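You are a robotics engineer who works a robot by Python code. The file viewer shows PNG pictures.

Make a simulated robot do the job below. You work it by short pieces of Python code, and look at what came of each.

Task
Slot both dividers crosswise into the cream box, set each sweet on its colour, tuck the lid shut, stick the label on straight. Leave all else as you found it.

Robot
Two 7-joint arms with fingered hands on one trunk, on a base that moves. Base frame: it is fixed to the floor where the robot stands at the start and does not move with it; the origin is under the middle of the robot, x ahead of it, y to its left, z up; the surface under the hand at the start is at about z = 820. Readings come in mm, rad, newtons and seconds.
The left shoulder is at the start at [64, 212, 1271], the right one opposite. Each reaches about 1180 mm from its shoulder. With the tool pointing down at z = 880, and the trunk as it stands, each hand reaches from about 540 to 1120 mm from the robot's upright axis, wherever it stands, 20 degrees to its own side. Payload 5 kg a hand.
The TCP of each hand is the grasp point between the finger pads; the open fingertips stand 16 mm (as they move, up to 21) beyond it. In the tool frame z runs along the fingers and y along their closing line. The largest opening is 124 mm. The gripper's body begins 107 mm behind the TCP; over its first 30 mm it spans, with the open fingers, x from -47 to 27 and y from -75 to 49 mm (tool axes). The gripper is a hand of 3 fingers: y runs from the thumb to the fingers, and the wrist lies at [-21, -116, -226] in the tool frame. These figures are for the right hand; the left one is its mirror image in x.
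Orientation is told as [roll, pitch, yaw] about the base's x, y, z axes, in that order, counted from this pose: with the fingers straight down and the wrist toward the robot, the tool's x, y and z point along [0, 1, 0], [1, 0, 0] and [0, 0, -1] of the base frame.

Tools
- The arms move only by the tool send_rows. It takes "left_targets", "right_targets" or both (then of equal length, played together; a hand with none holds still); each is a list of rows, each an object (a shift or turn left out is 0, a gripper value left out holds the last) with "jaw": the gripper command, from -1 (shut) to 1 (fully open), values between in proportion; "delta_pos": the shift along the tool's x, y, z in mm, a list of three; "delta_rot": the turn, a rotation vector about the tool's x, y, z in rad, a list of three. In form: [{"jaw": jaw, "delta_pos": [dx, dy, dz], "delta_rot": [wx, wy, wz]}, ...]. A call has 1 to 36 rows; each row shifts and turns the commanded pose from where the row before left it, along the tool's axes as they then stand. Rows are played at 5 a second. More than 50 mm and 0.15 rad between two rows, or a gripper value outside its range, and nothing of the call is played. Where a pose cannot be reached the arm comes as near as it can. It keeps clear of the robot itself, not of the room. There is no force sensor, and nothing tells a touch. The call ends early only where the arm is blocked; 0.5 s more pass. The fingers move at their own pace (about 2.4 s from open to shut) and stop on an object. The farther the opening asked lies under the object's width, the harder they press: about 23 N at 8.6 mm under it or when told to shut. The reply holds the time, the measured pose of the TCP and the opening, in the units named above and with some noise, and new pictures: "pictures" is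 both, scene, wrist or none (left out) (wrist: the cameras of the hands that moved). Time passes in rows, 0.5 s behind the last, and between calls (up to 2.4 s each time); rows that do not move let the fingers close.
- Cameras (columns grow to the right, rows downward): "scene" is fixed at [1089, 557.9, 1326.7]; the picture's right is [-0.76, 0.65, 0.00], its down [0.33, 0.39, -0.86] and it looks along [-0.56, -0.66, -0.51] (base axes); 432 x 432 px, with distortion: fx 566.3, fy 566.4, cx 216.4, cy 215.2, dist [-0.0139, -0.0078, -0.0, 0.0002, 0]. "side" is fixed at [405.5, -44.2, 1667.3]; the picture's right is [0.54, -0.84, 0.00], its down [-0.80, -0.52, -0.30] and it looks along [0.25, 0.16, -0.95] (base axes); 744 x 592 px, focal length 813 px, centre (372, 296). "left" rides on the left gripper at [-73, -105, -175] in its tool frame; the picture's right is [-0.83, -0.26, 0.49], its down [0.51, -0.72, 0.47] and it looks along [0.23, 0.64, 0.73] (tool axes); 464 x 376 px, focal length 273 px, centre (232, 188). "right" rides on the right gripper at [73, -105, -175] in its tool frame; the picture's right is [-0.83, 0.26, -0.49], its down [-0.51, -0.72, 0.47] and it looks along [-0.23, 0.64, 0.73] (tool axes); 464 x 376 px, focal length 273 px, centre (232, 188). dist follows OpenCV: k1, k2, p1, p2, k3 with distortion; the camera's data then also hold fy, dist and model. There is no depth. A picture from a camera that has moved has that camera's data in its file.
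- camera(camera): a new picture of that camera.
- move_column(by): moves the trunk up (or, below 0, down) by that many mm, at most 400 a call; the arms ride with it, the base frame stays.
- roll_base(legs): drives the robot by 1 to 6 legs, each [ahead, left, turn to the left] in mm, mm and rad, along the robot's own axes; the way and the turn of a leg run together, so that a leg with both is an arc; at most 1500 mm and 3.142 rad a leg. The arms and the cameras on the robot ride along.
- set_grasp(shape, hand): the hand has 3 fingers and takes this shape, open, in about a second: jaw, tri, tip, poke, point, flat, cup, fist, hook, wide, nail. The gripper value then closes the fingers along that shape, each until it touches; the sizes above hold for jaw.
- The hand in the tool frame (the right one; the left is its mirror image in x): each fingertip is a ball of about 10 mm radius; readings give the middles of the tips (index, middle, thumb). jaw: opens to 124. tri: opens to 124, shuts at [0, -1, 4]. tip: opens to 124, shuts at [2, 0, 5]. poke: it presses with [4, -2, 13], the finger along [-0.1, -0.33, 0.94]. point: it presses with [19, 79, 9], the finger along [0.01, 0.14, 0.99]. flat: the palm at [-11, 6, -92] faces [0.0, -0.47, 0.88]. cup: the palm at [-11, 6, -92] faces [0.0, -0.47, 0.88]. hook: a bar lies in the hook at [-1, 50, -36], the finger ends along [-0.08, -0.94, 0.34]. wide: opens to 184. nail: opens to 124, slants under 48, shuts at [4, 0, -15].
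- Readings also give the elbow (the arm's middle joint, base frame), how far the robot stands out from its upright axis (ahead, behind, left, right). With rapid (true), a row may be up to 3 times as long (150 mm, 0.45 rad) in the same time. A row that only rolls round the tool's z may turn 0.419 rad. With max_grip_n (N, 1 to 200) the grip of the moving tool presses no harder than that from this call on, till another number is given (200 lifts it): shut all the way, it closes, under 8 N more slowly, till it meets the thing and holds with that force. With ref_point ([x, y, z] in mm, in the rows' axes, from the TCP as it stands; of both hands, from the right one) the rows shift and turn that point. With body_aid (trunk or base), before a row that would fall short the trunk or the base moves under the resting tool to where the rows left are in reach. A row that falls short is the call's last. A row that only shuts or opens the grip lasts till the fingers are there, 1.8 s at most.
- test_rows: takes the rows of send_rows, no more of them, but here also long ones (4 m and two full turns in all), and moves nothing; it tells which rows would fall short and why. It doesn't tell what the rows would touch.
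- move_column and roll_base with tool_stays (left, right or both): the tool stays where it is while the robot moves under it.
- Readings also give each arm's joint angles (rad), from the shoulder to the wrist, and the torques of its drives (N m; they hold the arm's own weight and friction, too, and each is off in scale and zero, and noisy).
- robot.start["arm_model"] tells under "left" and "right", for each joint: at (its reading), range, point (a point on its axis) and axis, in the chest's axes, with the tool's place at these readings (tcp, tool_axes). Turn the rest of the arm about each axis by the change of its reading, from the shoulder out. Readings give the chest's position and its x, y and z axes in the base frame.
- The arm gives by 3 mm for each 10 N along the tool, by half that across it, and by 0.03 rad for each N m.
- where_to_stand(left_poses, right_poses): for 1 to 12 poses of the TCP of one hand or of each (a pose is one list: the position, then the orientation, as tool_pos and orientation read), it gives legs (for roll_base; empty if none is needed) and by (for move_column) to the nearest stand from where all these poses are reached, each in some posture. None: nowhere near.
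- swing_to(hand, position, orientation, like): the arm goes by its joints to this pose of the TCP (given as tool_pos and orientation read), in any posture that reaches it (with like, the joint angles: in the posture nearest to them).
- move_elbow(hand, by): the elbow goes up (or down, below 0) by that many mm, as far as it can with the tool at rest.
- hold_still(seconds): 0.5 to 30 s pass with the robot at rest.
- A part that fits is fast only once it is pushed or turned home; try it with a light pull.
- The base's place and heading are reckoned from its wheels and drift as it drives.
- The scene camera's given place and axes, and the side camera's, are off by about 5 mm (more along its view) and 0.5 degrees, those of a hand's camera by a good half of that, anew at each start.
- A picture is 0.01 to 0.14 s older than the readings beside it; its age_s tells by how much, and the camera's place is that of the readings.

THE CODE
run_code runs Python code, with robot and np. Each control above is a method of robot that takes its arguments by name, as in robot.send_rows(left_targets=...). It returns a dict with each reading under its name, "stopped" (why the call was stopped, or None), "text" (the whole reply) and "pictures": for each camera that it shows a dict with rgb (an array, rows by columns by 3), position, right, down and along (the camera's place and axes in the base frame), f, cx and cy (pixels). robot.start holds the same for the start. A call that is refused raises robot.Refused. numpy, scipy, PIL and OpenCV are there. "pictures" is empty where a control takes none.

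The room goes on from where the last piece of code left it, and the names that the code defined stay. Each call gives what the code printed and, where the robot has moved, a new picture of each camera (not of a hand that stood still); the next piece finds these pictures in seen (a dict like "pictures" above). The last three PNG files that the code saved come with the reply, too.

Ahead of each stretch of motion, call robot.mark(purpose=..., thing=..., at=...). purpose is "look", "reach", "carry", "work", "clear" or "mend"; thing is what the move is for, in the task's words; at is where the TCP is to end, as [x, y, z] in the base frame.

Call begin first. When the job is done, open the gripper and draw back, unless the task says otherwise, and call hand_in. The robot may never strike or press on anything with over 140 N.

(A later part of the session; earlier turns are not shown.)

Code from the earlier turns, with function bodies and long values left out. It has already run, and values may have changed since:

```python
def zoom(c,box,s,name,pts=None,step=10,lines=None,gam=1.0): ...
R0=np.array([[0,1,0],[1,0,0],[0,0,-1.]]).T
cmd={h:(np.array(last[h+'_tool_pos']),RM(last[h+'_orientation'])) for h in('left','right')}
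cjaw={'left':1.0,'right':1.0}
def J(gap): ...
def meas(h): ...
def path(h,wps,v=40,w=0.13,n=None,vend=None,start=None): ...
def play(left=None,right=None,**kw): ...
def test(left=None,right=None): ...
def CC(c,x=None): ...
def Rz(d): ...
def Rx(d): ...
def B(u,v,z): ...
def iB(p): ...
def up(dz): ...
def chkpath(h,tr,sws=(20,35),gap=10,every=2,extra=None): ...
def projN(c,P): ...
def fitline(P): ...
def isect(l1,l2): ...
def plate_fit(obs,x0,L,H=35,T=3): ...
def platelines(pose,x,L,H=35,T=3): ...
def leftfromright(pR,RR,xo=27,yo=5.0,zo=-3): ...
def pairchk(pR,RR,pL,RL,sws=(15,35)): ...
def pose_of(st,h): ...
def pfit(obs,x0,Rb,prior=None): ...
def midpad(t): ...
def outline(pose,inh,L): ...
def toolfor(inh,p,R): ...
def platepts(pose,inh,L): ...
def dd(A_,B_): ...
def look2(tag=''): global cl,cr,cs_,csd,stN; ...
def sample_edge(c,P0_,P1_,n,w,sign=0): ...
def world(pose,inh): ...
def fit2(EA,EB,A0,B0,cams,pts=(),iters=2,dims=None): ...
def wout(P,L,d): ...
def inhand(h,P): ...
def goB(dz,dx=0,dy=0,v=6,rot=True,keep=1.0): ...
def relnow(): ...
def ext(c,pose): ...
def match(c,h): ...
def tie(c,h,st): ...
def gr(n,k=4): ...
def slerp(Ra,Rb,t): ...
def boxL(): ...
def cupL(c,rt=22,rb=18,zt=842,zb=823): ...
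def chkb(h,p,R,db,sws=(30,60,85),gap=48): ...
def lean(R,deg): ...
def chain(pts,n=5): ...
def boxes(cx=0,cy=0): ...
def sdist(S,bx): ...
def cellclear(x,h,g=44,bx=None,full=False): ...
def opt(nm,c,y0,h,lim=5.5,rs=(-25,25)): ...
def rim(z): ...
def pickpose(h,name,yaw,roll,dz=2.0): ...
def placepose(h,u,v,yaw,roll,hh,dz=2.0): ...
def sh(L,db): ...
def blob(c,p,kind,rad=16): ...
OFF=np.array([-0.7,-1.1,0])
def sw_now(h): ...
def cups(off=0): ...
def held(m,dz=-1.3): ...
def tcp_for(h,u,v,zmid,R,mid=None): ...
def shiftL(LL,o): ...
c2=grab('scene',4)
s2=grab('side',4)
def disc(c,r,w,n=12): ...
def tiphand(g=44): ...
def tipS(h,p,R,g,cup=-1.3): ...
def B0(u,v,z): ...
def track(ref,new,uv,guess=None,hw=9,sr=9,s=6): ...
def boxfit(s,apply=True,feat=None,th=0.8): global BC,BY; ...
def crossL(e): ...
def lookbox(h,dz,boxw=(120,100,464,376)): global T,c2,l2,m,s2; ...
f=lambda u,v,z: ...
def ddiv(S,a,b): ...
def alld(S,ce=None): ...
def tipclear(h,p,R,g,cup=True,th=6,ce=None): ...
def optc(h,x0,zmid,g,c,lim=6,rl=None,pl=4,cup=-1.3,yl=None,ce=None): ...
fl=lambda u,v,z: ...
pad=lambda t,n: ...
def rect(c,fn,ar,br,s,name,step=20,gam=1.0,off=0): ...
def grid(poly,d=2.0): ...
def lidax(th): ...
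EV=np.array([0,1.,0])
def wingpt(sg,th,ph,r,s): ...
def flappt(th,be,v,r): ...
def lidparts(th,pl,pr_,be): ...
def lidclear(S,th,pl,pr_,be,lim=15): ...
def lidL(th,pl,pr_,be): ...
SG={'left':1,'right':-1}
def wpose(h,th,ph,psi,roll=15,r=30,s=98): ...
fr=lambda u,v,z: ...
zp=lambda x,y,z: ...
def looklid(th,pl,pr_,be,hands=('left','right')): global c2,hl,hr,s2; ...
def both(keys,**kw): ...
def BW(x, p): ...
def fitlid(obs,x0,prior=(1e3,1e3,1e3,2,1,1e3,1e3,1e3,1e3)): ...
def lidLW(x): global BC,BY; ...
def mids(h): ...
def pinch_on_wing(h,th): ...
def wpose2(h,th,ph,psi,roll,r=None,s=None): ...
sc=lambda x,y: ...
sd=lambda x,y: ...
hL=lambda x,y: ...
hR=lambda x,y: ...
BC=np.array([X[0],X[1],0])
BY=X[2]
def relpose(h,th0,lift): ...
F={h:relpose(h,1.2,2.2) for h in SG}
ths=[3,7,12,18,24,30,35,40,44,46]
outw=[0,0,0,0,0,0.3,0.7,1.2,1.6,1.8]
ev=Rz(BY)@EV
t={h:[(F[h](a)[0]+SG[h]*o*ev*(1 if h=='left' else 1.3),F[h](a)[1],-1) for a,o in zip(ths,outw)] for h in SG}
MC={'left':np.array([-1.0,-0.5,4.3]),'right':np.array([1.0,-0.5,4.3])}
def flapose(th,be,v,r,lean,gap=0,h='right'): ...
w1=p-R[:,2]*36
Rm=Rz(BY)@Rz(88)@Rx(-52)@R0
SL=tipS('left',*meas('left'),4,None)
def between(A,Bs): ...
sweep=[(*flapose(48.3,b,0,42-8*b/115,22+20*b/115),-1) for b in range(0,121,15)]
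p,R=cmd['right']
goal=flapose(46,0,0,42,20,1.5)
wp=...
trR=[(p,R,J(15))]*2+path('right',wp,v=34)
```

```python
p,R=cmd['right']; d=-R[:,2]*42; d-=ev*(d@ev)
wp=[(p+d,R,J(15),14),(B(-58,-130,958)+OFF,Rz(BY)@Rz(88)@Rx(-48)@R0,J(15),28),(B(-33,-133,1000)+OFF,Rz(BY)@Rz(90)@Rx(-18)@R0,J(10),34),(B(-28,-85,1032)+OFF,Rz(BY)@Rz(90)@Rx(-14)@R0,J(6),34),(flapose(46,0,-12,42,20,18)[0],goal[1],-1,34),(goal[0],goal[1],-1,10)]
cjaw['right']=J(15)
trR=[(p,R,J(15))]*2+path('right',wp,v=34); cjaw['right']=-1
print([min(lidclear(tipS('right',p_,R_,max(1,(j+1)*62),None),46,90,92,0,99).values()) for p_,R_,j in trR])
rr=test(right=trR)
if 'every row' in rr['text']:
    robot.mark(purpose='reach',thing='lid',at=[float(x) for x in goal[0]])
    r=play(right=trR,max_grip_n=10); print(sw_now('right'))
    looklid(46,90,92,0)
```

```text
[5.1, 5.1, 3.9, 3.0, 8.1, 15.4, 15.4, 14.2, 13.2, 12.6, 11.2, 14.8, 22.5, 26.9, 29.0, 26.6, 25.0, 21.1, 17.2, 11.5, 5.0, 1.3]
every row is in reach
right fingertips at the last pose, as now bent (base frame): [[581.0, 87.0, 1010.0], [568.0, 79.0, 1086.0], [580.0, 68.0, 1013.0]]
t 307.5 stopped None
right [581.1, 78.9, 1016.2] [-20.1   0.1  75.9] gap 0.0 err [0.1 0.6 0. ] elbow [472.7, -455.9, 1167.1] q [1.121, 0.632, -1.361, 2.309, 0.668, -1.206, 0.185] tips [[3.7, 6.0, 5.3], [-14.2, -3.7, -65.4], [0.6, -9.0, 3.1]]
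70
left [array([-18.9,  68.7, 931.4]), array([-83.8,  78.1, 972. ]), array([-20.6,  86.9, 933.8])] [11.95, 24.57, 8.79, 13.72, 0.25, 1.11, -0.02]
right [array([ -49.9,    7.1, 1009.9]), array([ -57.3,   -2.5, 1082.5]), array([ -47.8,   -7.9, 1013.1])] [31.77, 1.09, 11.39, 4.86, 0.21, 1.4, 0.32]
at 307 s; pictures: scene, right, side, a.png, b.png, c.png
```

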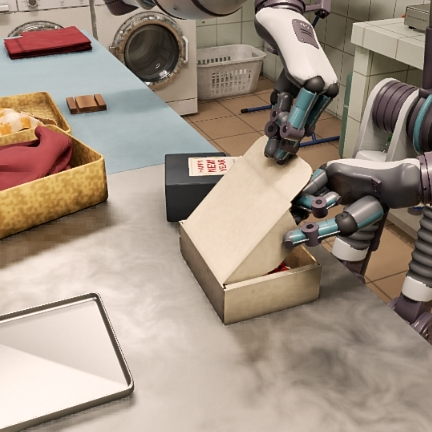

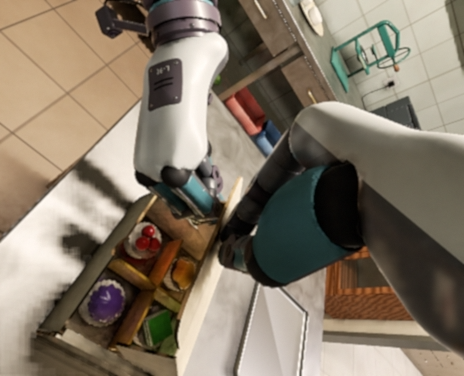

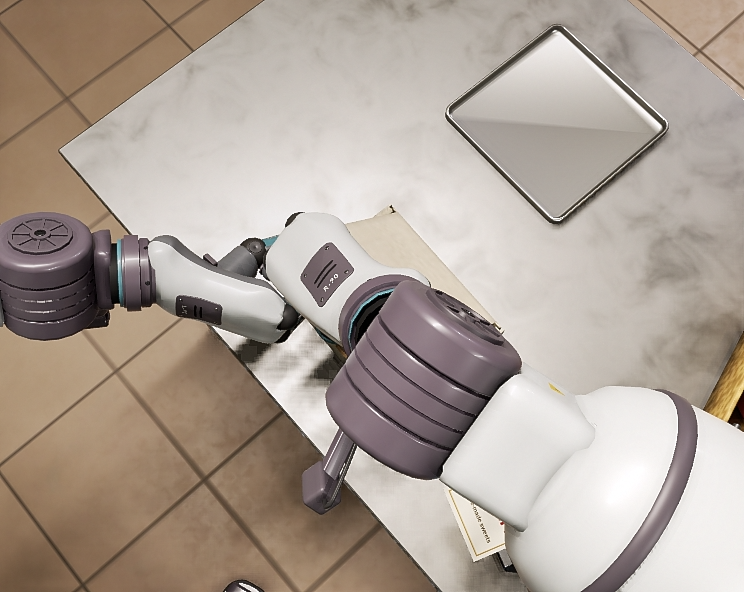

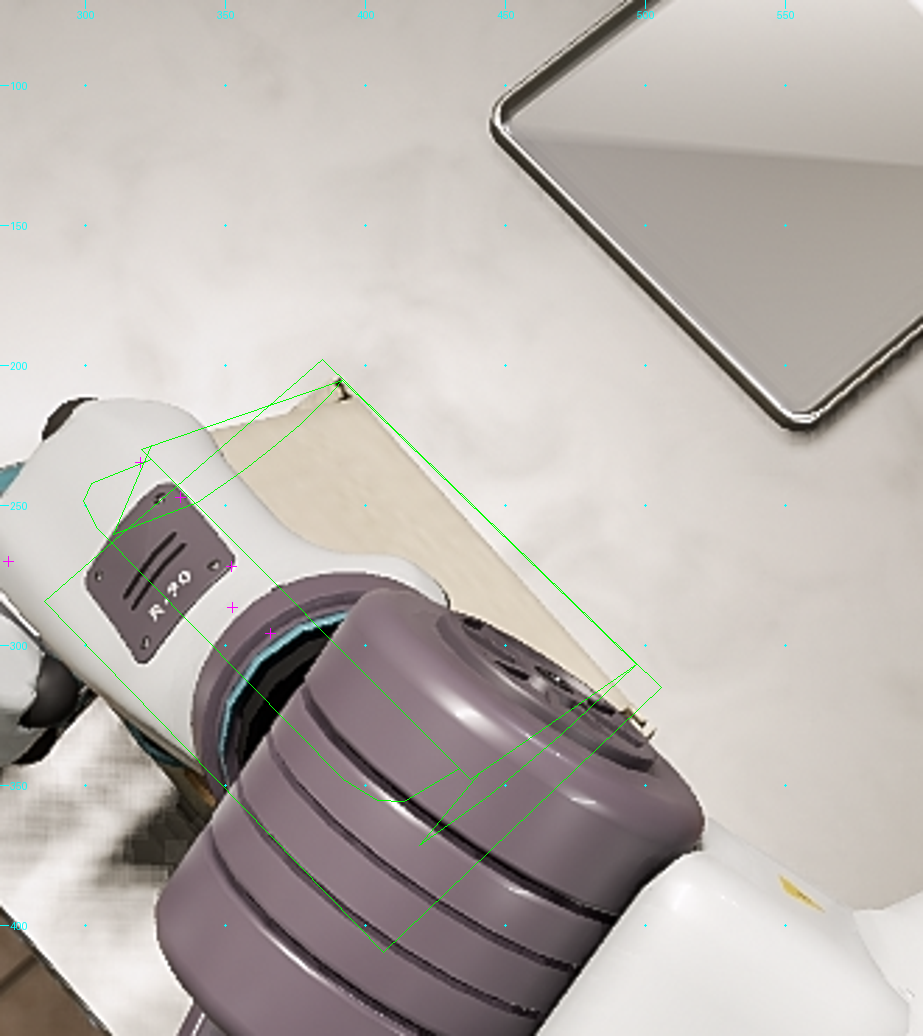

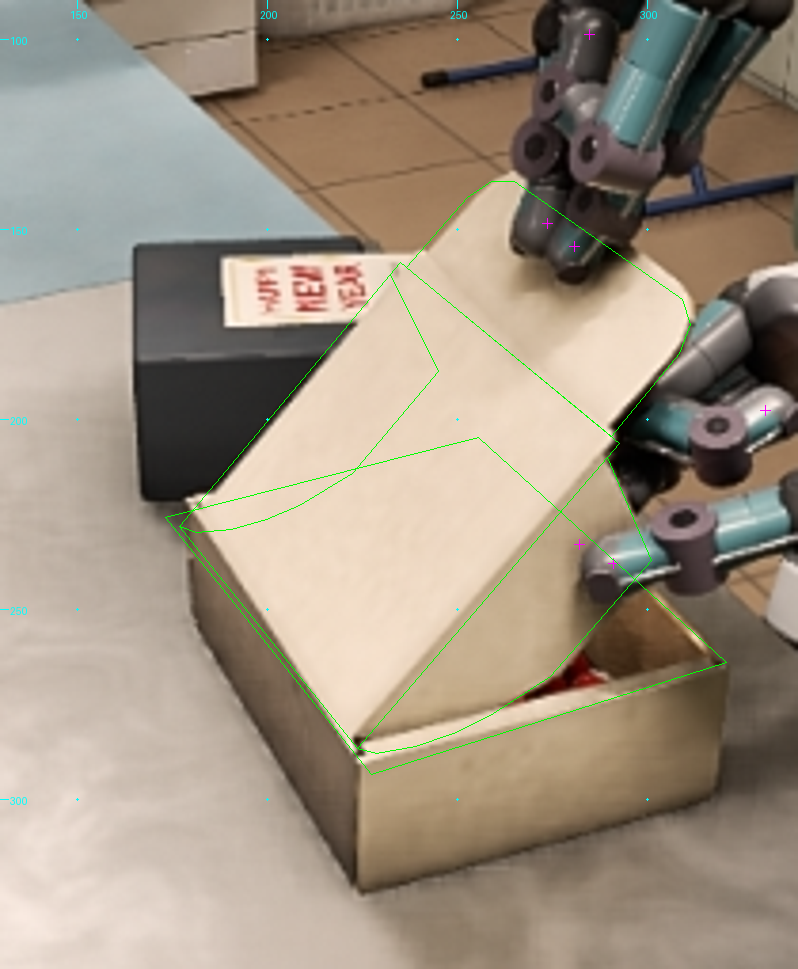

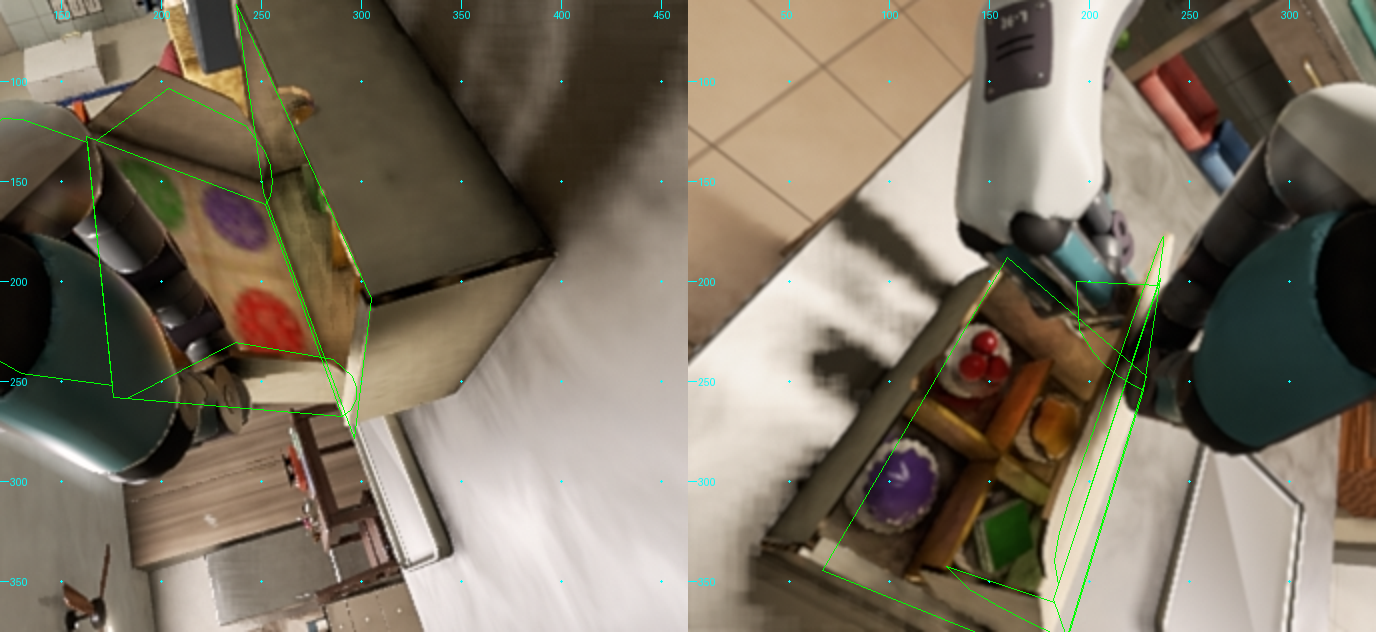

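```python
C2,S2,HL,HR=CC(c2),CC(s2),CC(hl),CC(hr)
obs=[(C2,(70.3,89,820),*sc(361,891)),(C2,(70.3,89,879),*sc(357,756)),(C2,(-70.3,89,879),*sc(723,663)),(C2,(-70.3,89,820),*sc(714,796)),(C2,(70.3,-89,879),*sc(186,501)),(C2,(70.3,-89,820),*sc(192,622)),
(C2,lambda th,a,b,be:wingpt(1,th,a,0,133),*sc(615,440)),(C2,lambda th,a,b,be:wingpt(-1,th,a,0,133),*sc(422,253)),
(S2,(70.3,89,879),*sd(339,378)),(S2,(70.3,-89,879),*sd(656,731)),
(HL,(-70.3,89,879),*hL(368,301)),(HL,(-70.3,89,820),*hL(553,254)),(HL,(70.3,89,820),*hL(455,392)),(HL,lambda th,a,b,be:wingpt(-1,th,b,48,110),*hL(155,67)),
(HR,(-70.3,-89,820),*hR(761,546)),(HR,(-70.3,-89,879),*hR(797,553))]
X=fitlid(obs,[BC[0],BC[1],BY,0,0,46,90,90,0],prior=(1e3,1e3,1e3,3,1,1e3,5,1e3,5))
L=lidLW(X)
zoom(C2,(150,110,340,345),4.2,'a.png',lines=L,step=20)
zoom(HL,(130,40,430,320),3,'b.png',lines=shiftL(L,OFF),step=20,gam=0.8); zoom(HR,(20,150,300,376),3.5,'c.png',lines=shiftL(L,OFF),step=20,gam=0.8)
```

```text
cx,cy,yaw,tilt,dz,th,phl,phr,be [621.3  65.1 -18.3  -0.2   1.1  45.2  90.   87.1   0. ] res [-1.   0.2  0.   0.3  1.  -0.2 -0.4 -0.7  0.3 -1.   0.3 -0.7 -0.5 -1.2
  0.2 -0.7  0.4 -1.2 -0.4 -1.1  0.4  1.6  1.6 -0.9  0.2 -0.2  1.1 -0.2
 -3.8  0.1  0.6  0.8]
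at 307 s; pictures: a.png, b.png, c.png
```

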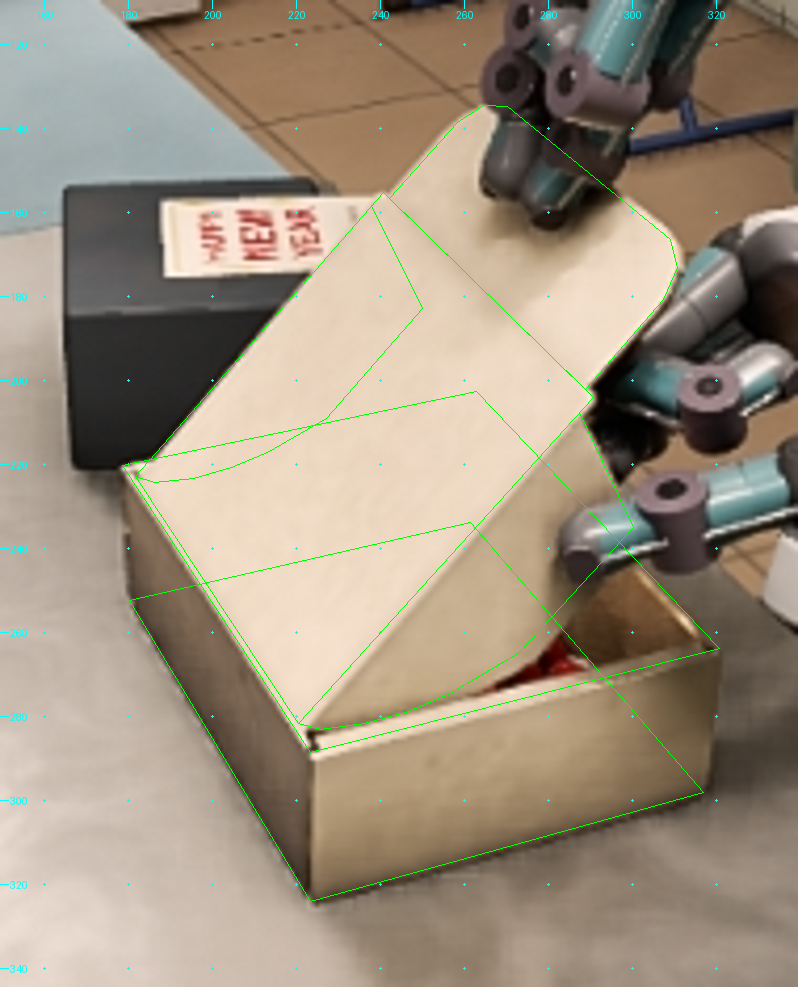

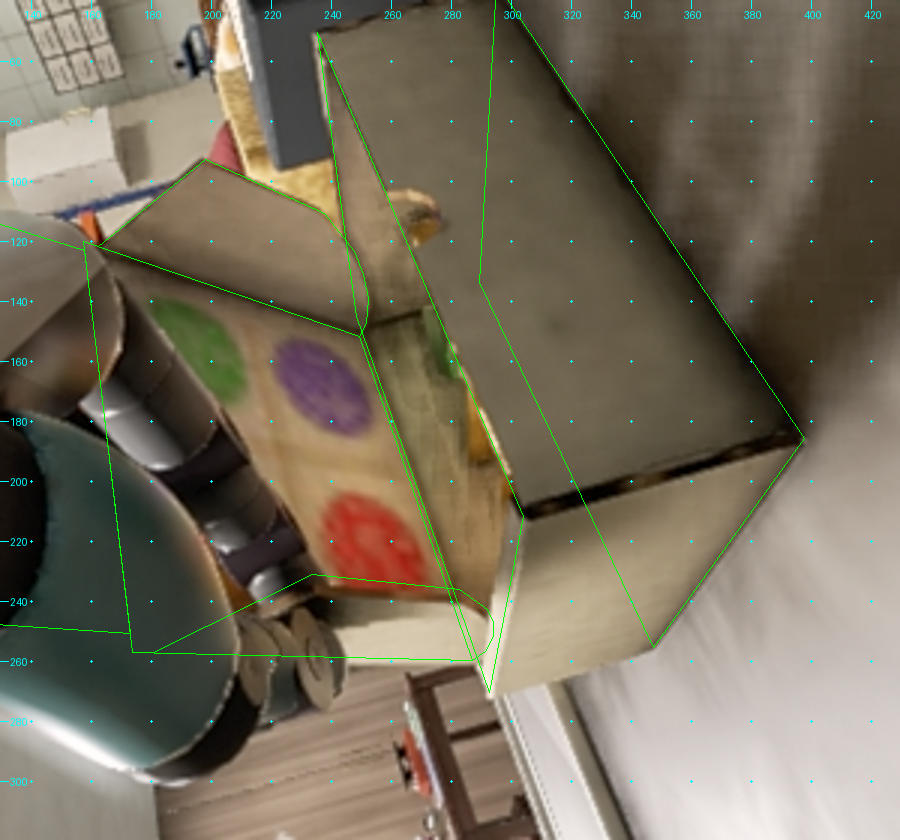

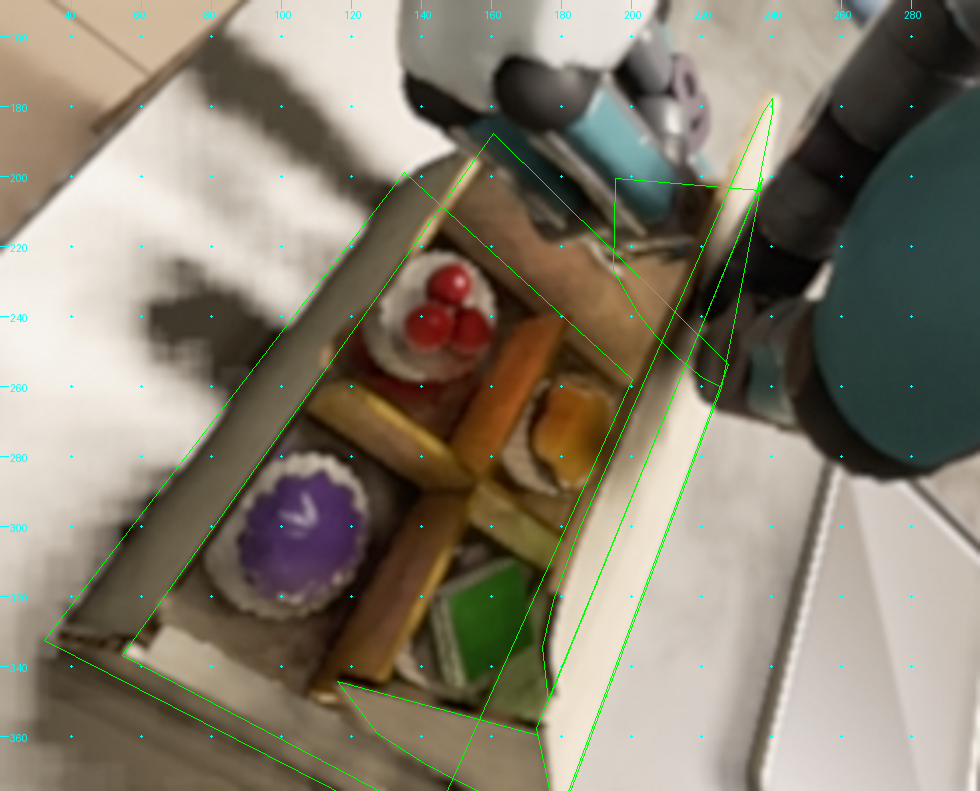

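```python
BC=np.array([X[0],X[1],0]);BY=X[2]; ev=Rz(BY)@EV; eu=Rz(BY)@np.array([1,0,0.])
def wedge(u,v,z,yaw=-180,roll=63):
    R=Rz(BY)@Rz(yaw)@Rx(roll)@R0; return tcp_for('left',u,v,z,R,MC['left']),R
p,R=cmd['left']; d=-R[:,2]*42; d-=ev*(d@ev)
pw=wedge(-38,112,900)
wp=[(p+d,R,J(16),14),(B(-62,125,940)+OFF,Rz(BY)@Rz(-105)@Rx(66)@R0,J(14),28),(B(-52,140,922)+OFF,Rz(BY)@Rz(-145)@Rx(64)@R0,J(4),34),(pw[0],pw[1],J(2),20)]
cjaw['left']=J(16)
trL=[(p,R,J(16))]*2+path('left',wp,v=34); cjaw['left']=-1
SR=tipS('right',*meas('right'),1,None)
for p_,R_,j in trL:
    S=tipS('left',p_,R_,max(1,(j+1)*62),None); print(np.round(iB(p_)),lidclear(S,45,89,88,0),between(S,SR),round((S[:,2]-S[:,3]).min()))
chkpath('left',trL,sws=(40,70,100),gap=10)
for u in(-35,-38,-41): print(u,lidclear(tipS('left',*wedge(u,77,888.5),1,None),46,89,88,0))
rr=test(left=trL+[(*wedge(-38,77,884),None)])
```

```text
[-22.  77. 934.] {'wl': 5.8, 'lid': 9.0, 'flap': 7.4} 25 899
[-22.  77. 934.] {'wl': 5.8, 'lid': 9.0, 'flap': 7.4} 25 899
[-28.  75. 936.] {'wl': 5.9, 'lid': 14.3, 'flap': 10.0} 25 902
[-40.  73. 941.] {'wl': 3.7} 25 907
[-52.  72. 946.] {'wl': 9.5} 29 912
[-60.  75. 948.] {} 34 914
[-62.  82. 948.] {'wl': 12.9} 39 915
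[-63.  97. 946.] {'wl': 11.6} 49 918
[-63. 113. 943.] {} 64 922
[-63. 123. 940.] {} 77 925
[-61. 127. 938.] {} 85 924
[-59. 130. 935.] {} 92 922
[-58. 133. 932.] {} 99 920
[-56. 136. 930.] {} 106 917
[-54. 137. 927.] {} 113 914
[-53. 138. 924.] {} 119 911
[-52. 139. 921.] {} 125 908
[-50. 137. 917.] {} 129 905
[-48. 134. 914.] {} 131 901
[-45. 129. 911.] {} 132 898
[-42. 123. 907.] {} 132 894
[-40. 117. 904.] {} 131 891
[-39. 114. 903.] {} 130 890
left sw 40 arm {} e 122.1
left sw 70 arm {} e 61.1
left sw 100 arm {} e 432.0
left hand {'walls': 20}
-35 {'wl': -4.0, 'walls': 0.0}
-38 {'wl': -2.2, 'walls': 0.0}
-41 {'wl': -0.3, 'walls': 0.0}
every row is in reach
left fingertips at the last pose, as now bent (base frame): [[600.0, 153.0, 883.0], [630.0, 206.0, 931.0], [617.0, 147.0, 886.0]]
at 307 s; pictures: scene, side
```

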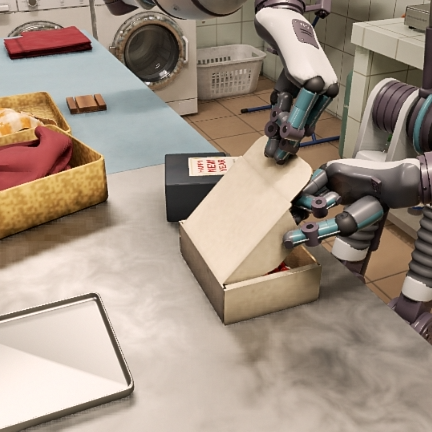

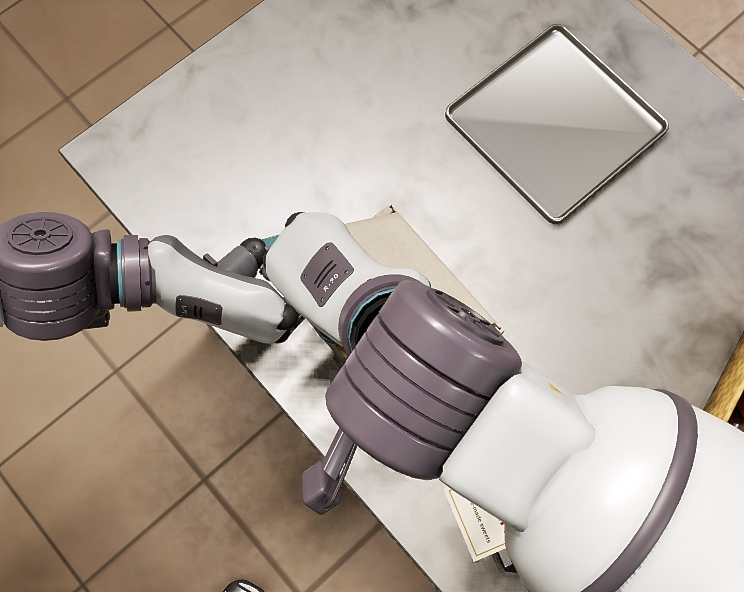

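```python
p,R=cmd['left']; pw=wedge(-42,112,900)
wp=[(p+d,R,J(16),14),(B(-62,125,940)+OFF,Rz(BY)@Rz(-105)@Rx(66)@R0,J(14),28),(B(-54,138,922)+OFF,Rz(BY)@Rz(-145)@Rx(64)@R0,J(6),34),(pw[0],pw[1],J(1),20)]
cjaw['left']=J(16)
trL=[(p,R,J(16))]*2+path('left',wp,v=34); cjaw['left']=-1
robot.mark(purpose='reach',thing='cream box',at=[float(x) for x in wedge(-42,77,886)[0]])
r=play(left=trL,max_grip_n=10); print(sw_now('left'))
looklid(45,89,88,0)
```

```text
t 313.4 stopped None
left [616.8, 188.1, 902.4] [ 63.1  -0.1 161.5] gap 0.0 err [ 0.3  1.2 -0.4] elbow [408.8, 531.2, 1150.1] q [0.979, 0.771, -1.215, 1.367, -0.949, 1.888, -0.126] tips [[-3.9, 7.5, 5.6], [13.6, -4.0, -60.6], [0.2, -6.9, 4.0]]
80
left [array([-50.1, 113.4, 896.4]), array([-38.3, 164.5, 941.9]), array([-35.7, 112.9, 900.8])] [31.58, 15.85, 11.48, 8.41, 1.69, 0.88, 0.01]
right [array([ -43.9,    6.6, 1009.8]), array([ -48.8,   -3.8, 1074.2]), array([ -39.1,   -9.4, 1012.6])] [30.82, 1.27, 11.59, 4.94, 0.23, 1.36, 0.35]
at 318 s; pictures: scene, left, side, a.png, b.png, c.png
```

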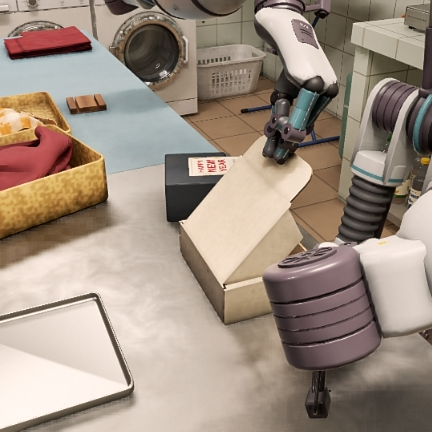

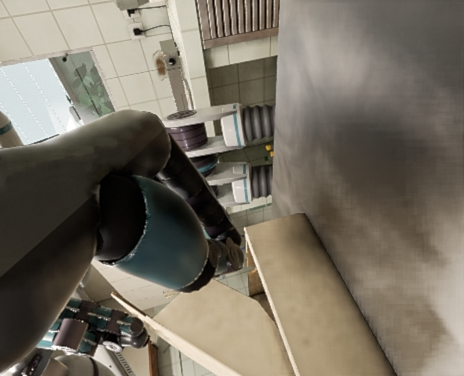

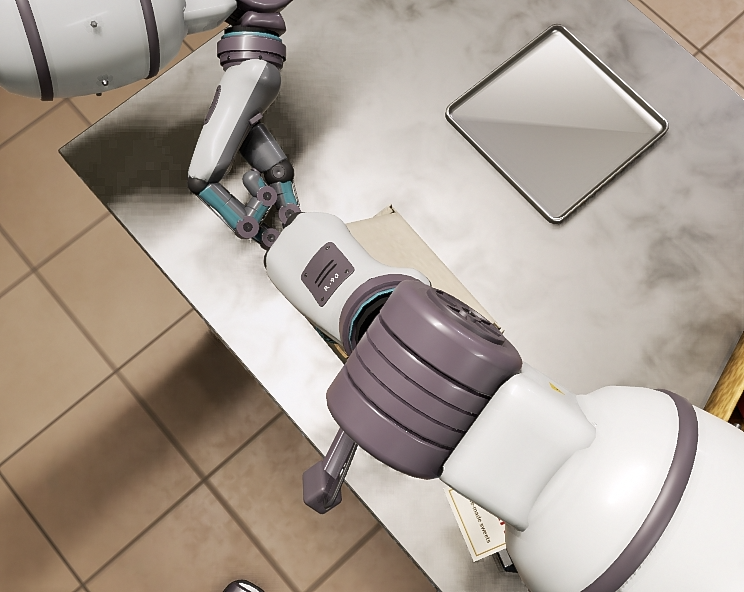

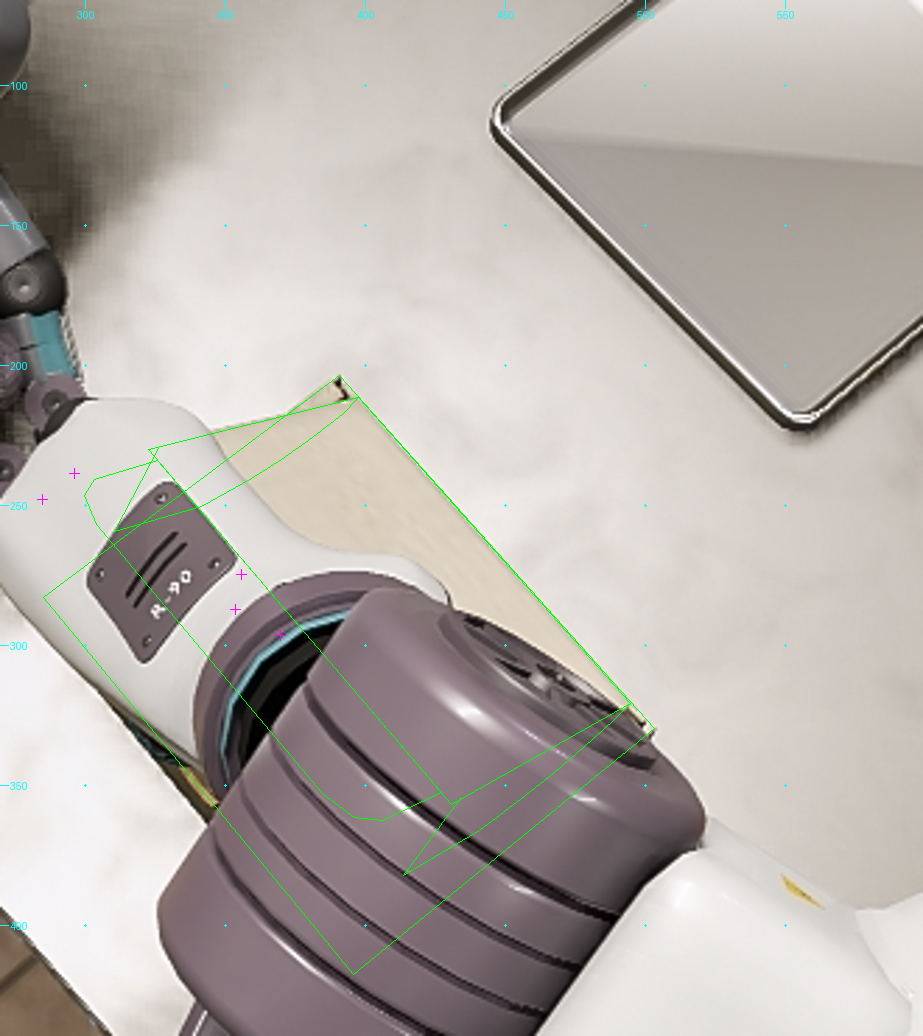

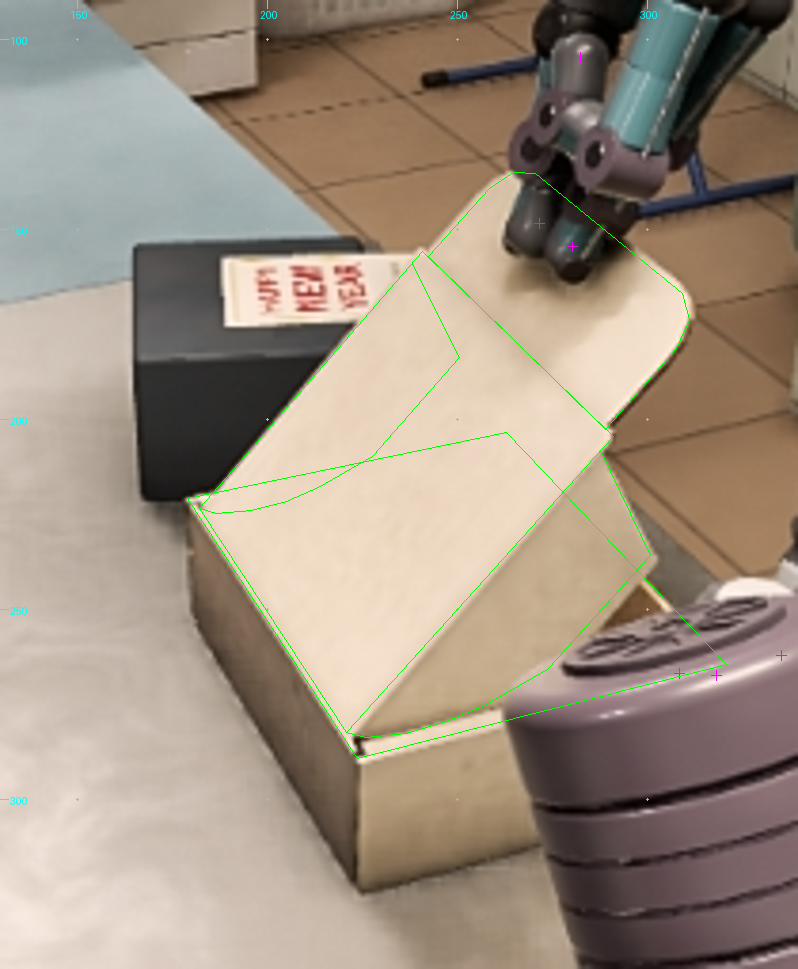

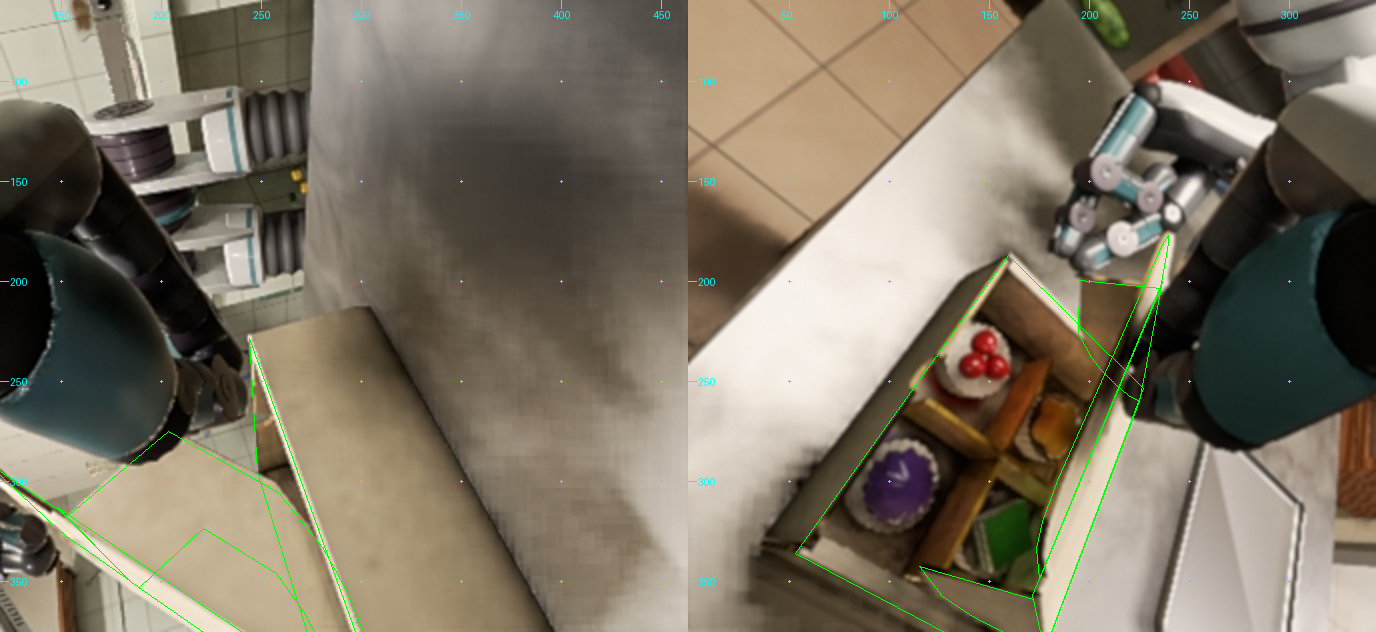

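```python
MC['left']=np.array([-1.85,0.3,4.8])
wp=[(*wedge(-42,93,894),-1,10),(*wedge(-40,78.5,891.5),-1,7),(*wedge(-40,77.5,884.5),-1,3.5)]
trL=path('left',wp); print(len(trL)); test(left=trL)
r=play(left=trL,max_grip_n=10)
looklid(45,86,88,0)
```

```text
9
every row is in reach
left fingertips at the last pose, as now bent (base frame): [[599.0, 153.0, 884.0], [629.0, 207.0, 933.0], [614.0, 149.0, 888.0]]
t 322.2 stopped None
left [608.0, 152.7, 891.6] [ 63.1  -0.1 161.5] gap 0.0 err [-0.3 -0.6  3.3] elbow [413.5, 518.4, 1139.5] q [0.962, 0.737, -1.22, 1.388, -0.962, 1.843, -0.096] tips [[-3.2, 8.8, 5.6], [12.9, -2.5, -69.9], [0.2, -6.9, 4.0]]
left [array([-48.7,  76.7, 886.2]), array([-37. , 136.8, 934.7]), array([-33. ,  76.6, 890. ])] [28.06, 15.73, 8.38, 6.83, -0.17, 0.24, 0.28]
right [array([ -44.5,    6.5, 1009.7]), array([ -49.4,   -4. , 1074.1]), array([ -39.7,   -9.6, 1012.5])] [30.74, 1.29, 11.22, 4.82, 0.27, 1.3, 0.38]
at 326 s; pictures: scene, left, side, a.png, b.png, c.png
```

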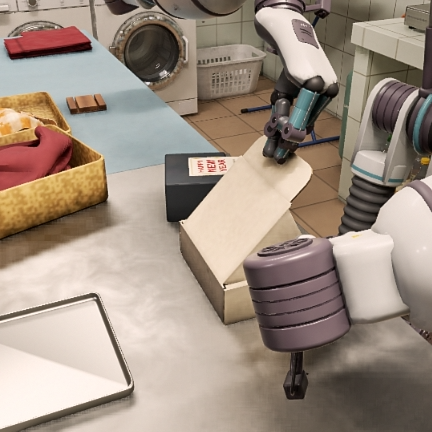

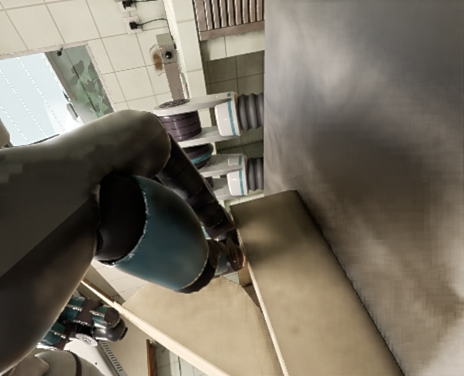

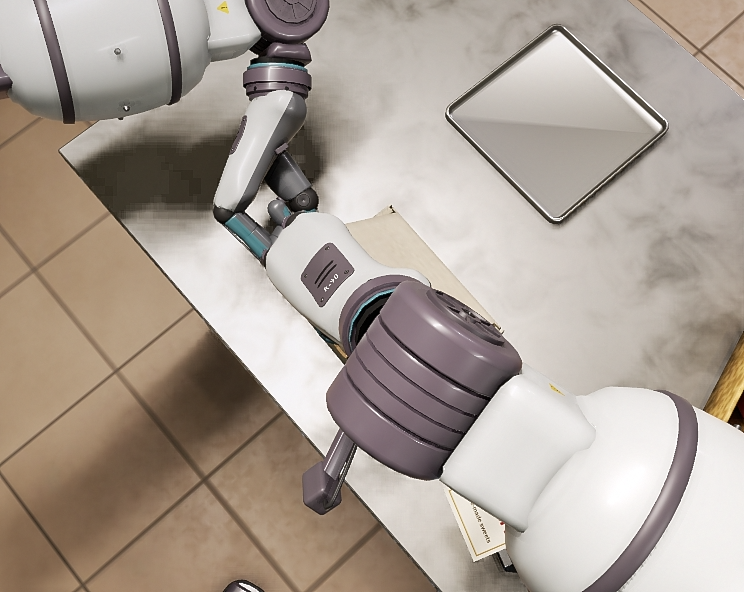

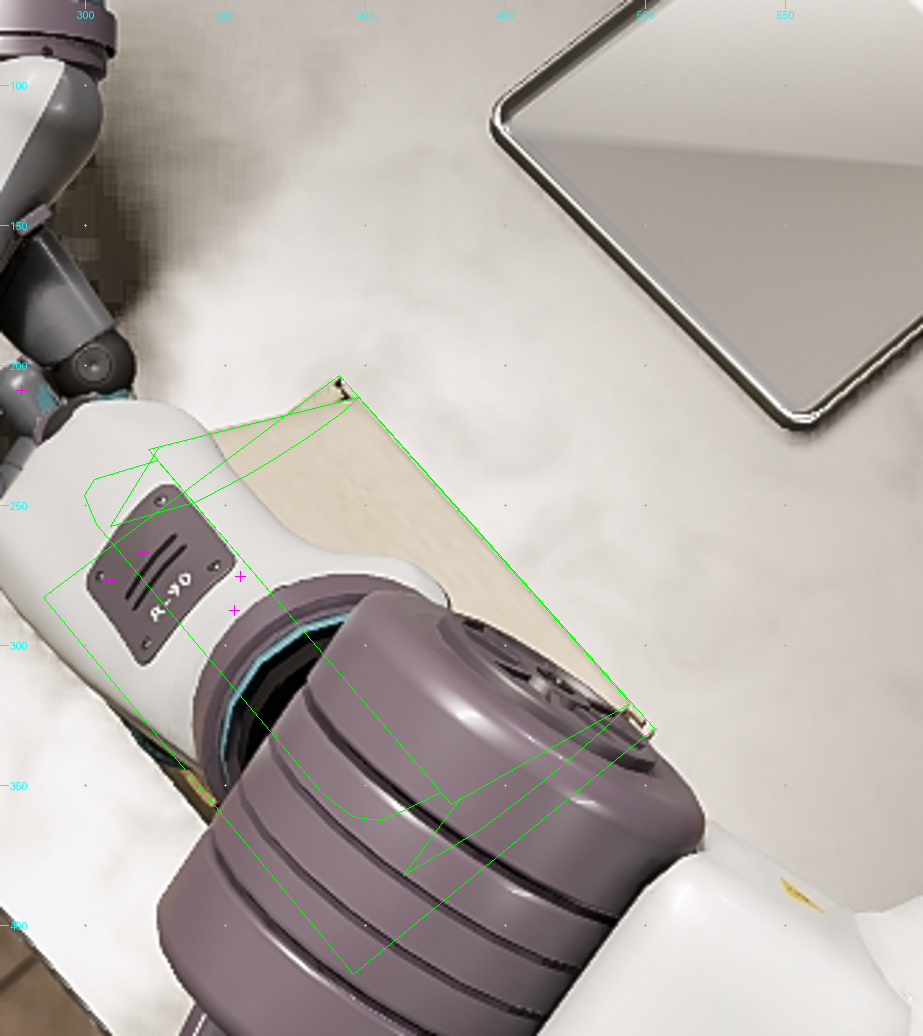

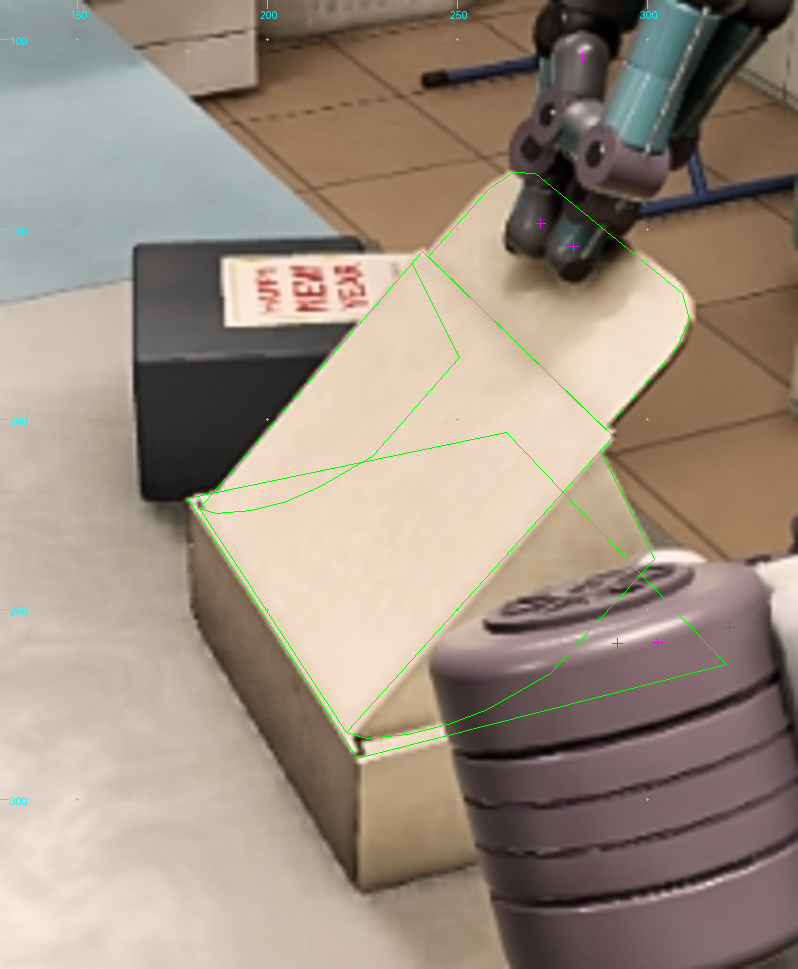

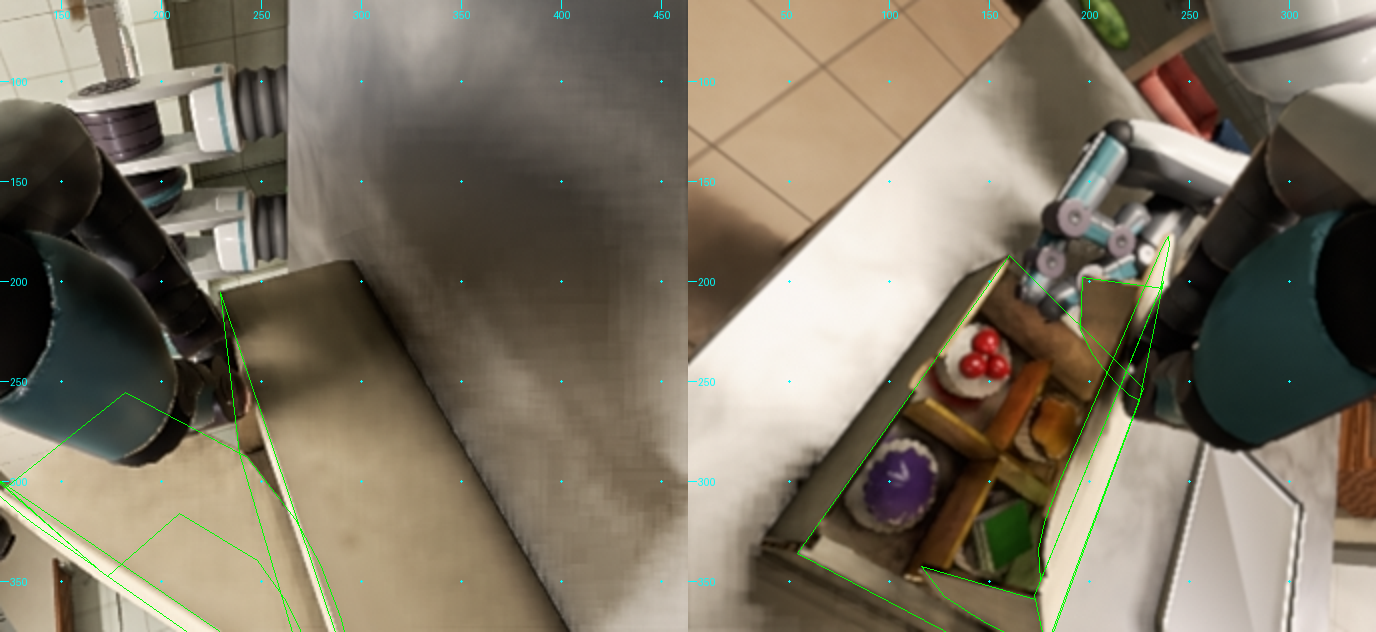

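```python
IX=np.array([3.7,6.0,5.3])
def flp(th,be,r,lean,v=6.5,dist=10.5):
    R=Rz(BY)@Rz(92)@Rx(-lean)@R0
    return tcp_for('right',*(flappt(th,be,v,r)-lidax(th+be)[1]*dist),R,IX),R
print(cmd['right'][0],flp(45,0,38.5,20)[0])
ks=[(46.5,0),(48,2),(49,8),(49,18),(49,29),(49,40),(49,49),(49,55)]
trR=[(*flp(th,be,38.5-9.5*be/102,20+22*be/102),-1) for th,be in ks]
robot.mark(purpose='work',thing='lid',at=[float(x) for x in flp(49,102,29,42)[0]])
print(min(between(tipS('right',p_,R_,1,None),tipS('left',*meas('left'),1,None)) for p_,R_,j in trR+[(*flp(49,102,29,42),-1)]))
rr=test(right=trR+[(*flp(49,80,31,37),-1),(*flp(49,102,29,42),-1),(*flp(72,101,27,45),-1)])
if 'every row' in rr['text']:
    r=play(right=trR,max_grip_n=10)
    looklid(49,86,88,55)
```

```text
[ 581.    78.3 1016.2] [ 580.3   77.9 1015.9]
70
every row is in reach
right fingertips at the last pose, as now bent (base frame): [[555.0, 91.0, 896.0], [521.0, 91.0, 952.0], [553.0, 75.0, 900.0]]
t 329.1 stopped None
right [558.0, 85.4, 978.9] [-32.1   0.1  73.5] gap 0.0 err [-0.7  0.4  2.1] elbow [457.8, -432.9, 1120.5] q [1.026, 0.579, -1.489, 2.363, 0.26, -1.319, 0.26] tips [[3.9, 5.1, 5.2], [-12.9, -5.0, -57.2], [-3.3, -10.5, 4.3]]
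left [array([-49.8,  76.7, 886.6]), array([-37.7, 137.9, 935.3]), array([-35. ,  77.3, 890.2])] [30.3, 15.05, 9.73, 7.25, 0.43, 0.52, 0.02]
right [array([-66.9,   5.7, 972.4]), array([ -85.5,   -4.9, 1034.2]), array([-60.8,  -9.7, 977. ])] [26.68, 0.8, 7.43, 4.98, 0.43, 0.75, 0.49]
at 333 s; pictures: scene, right, side, a.png, b.png, c.png
```

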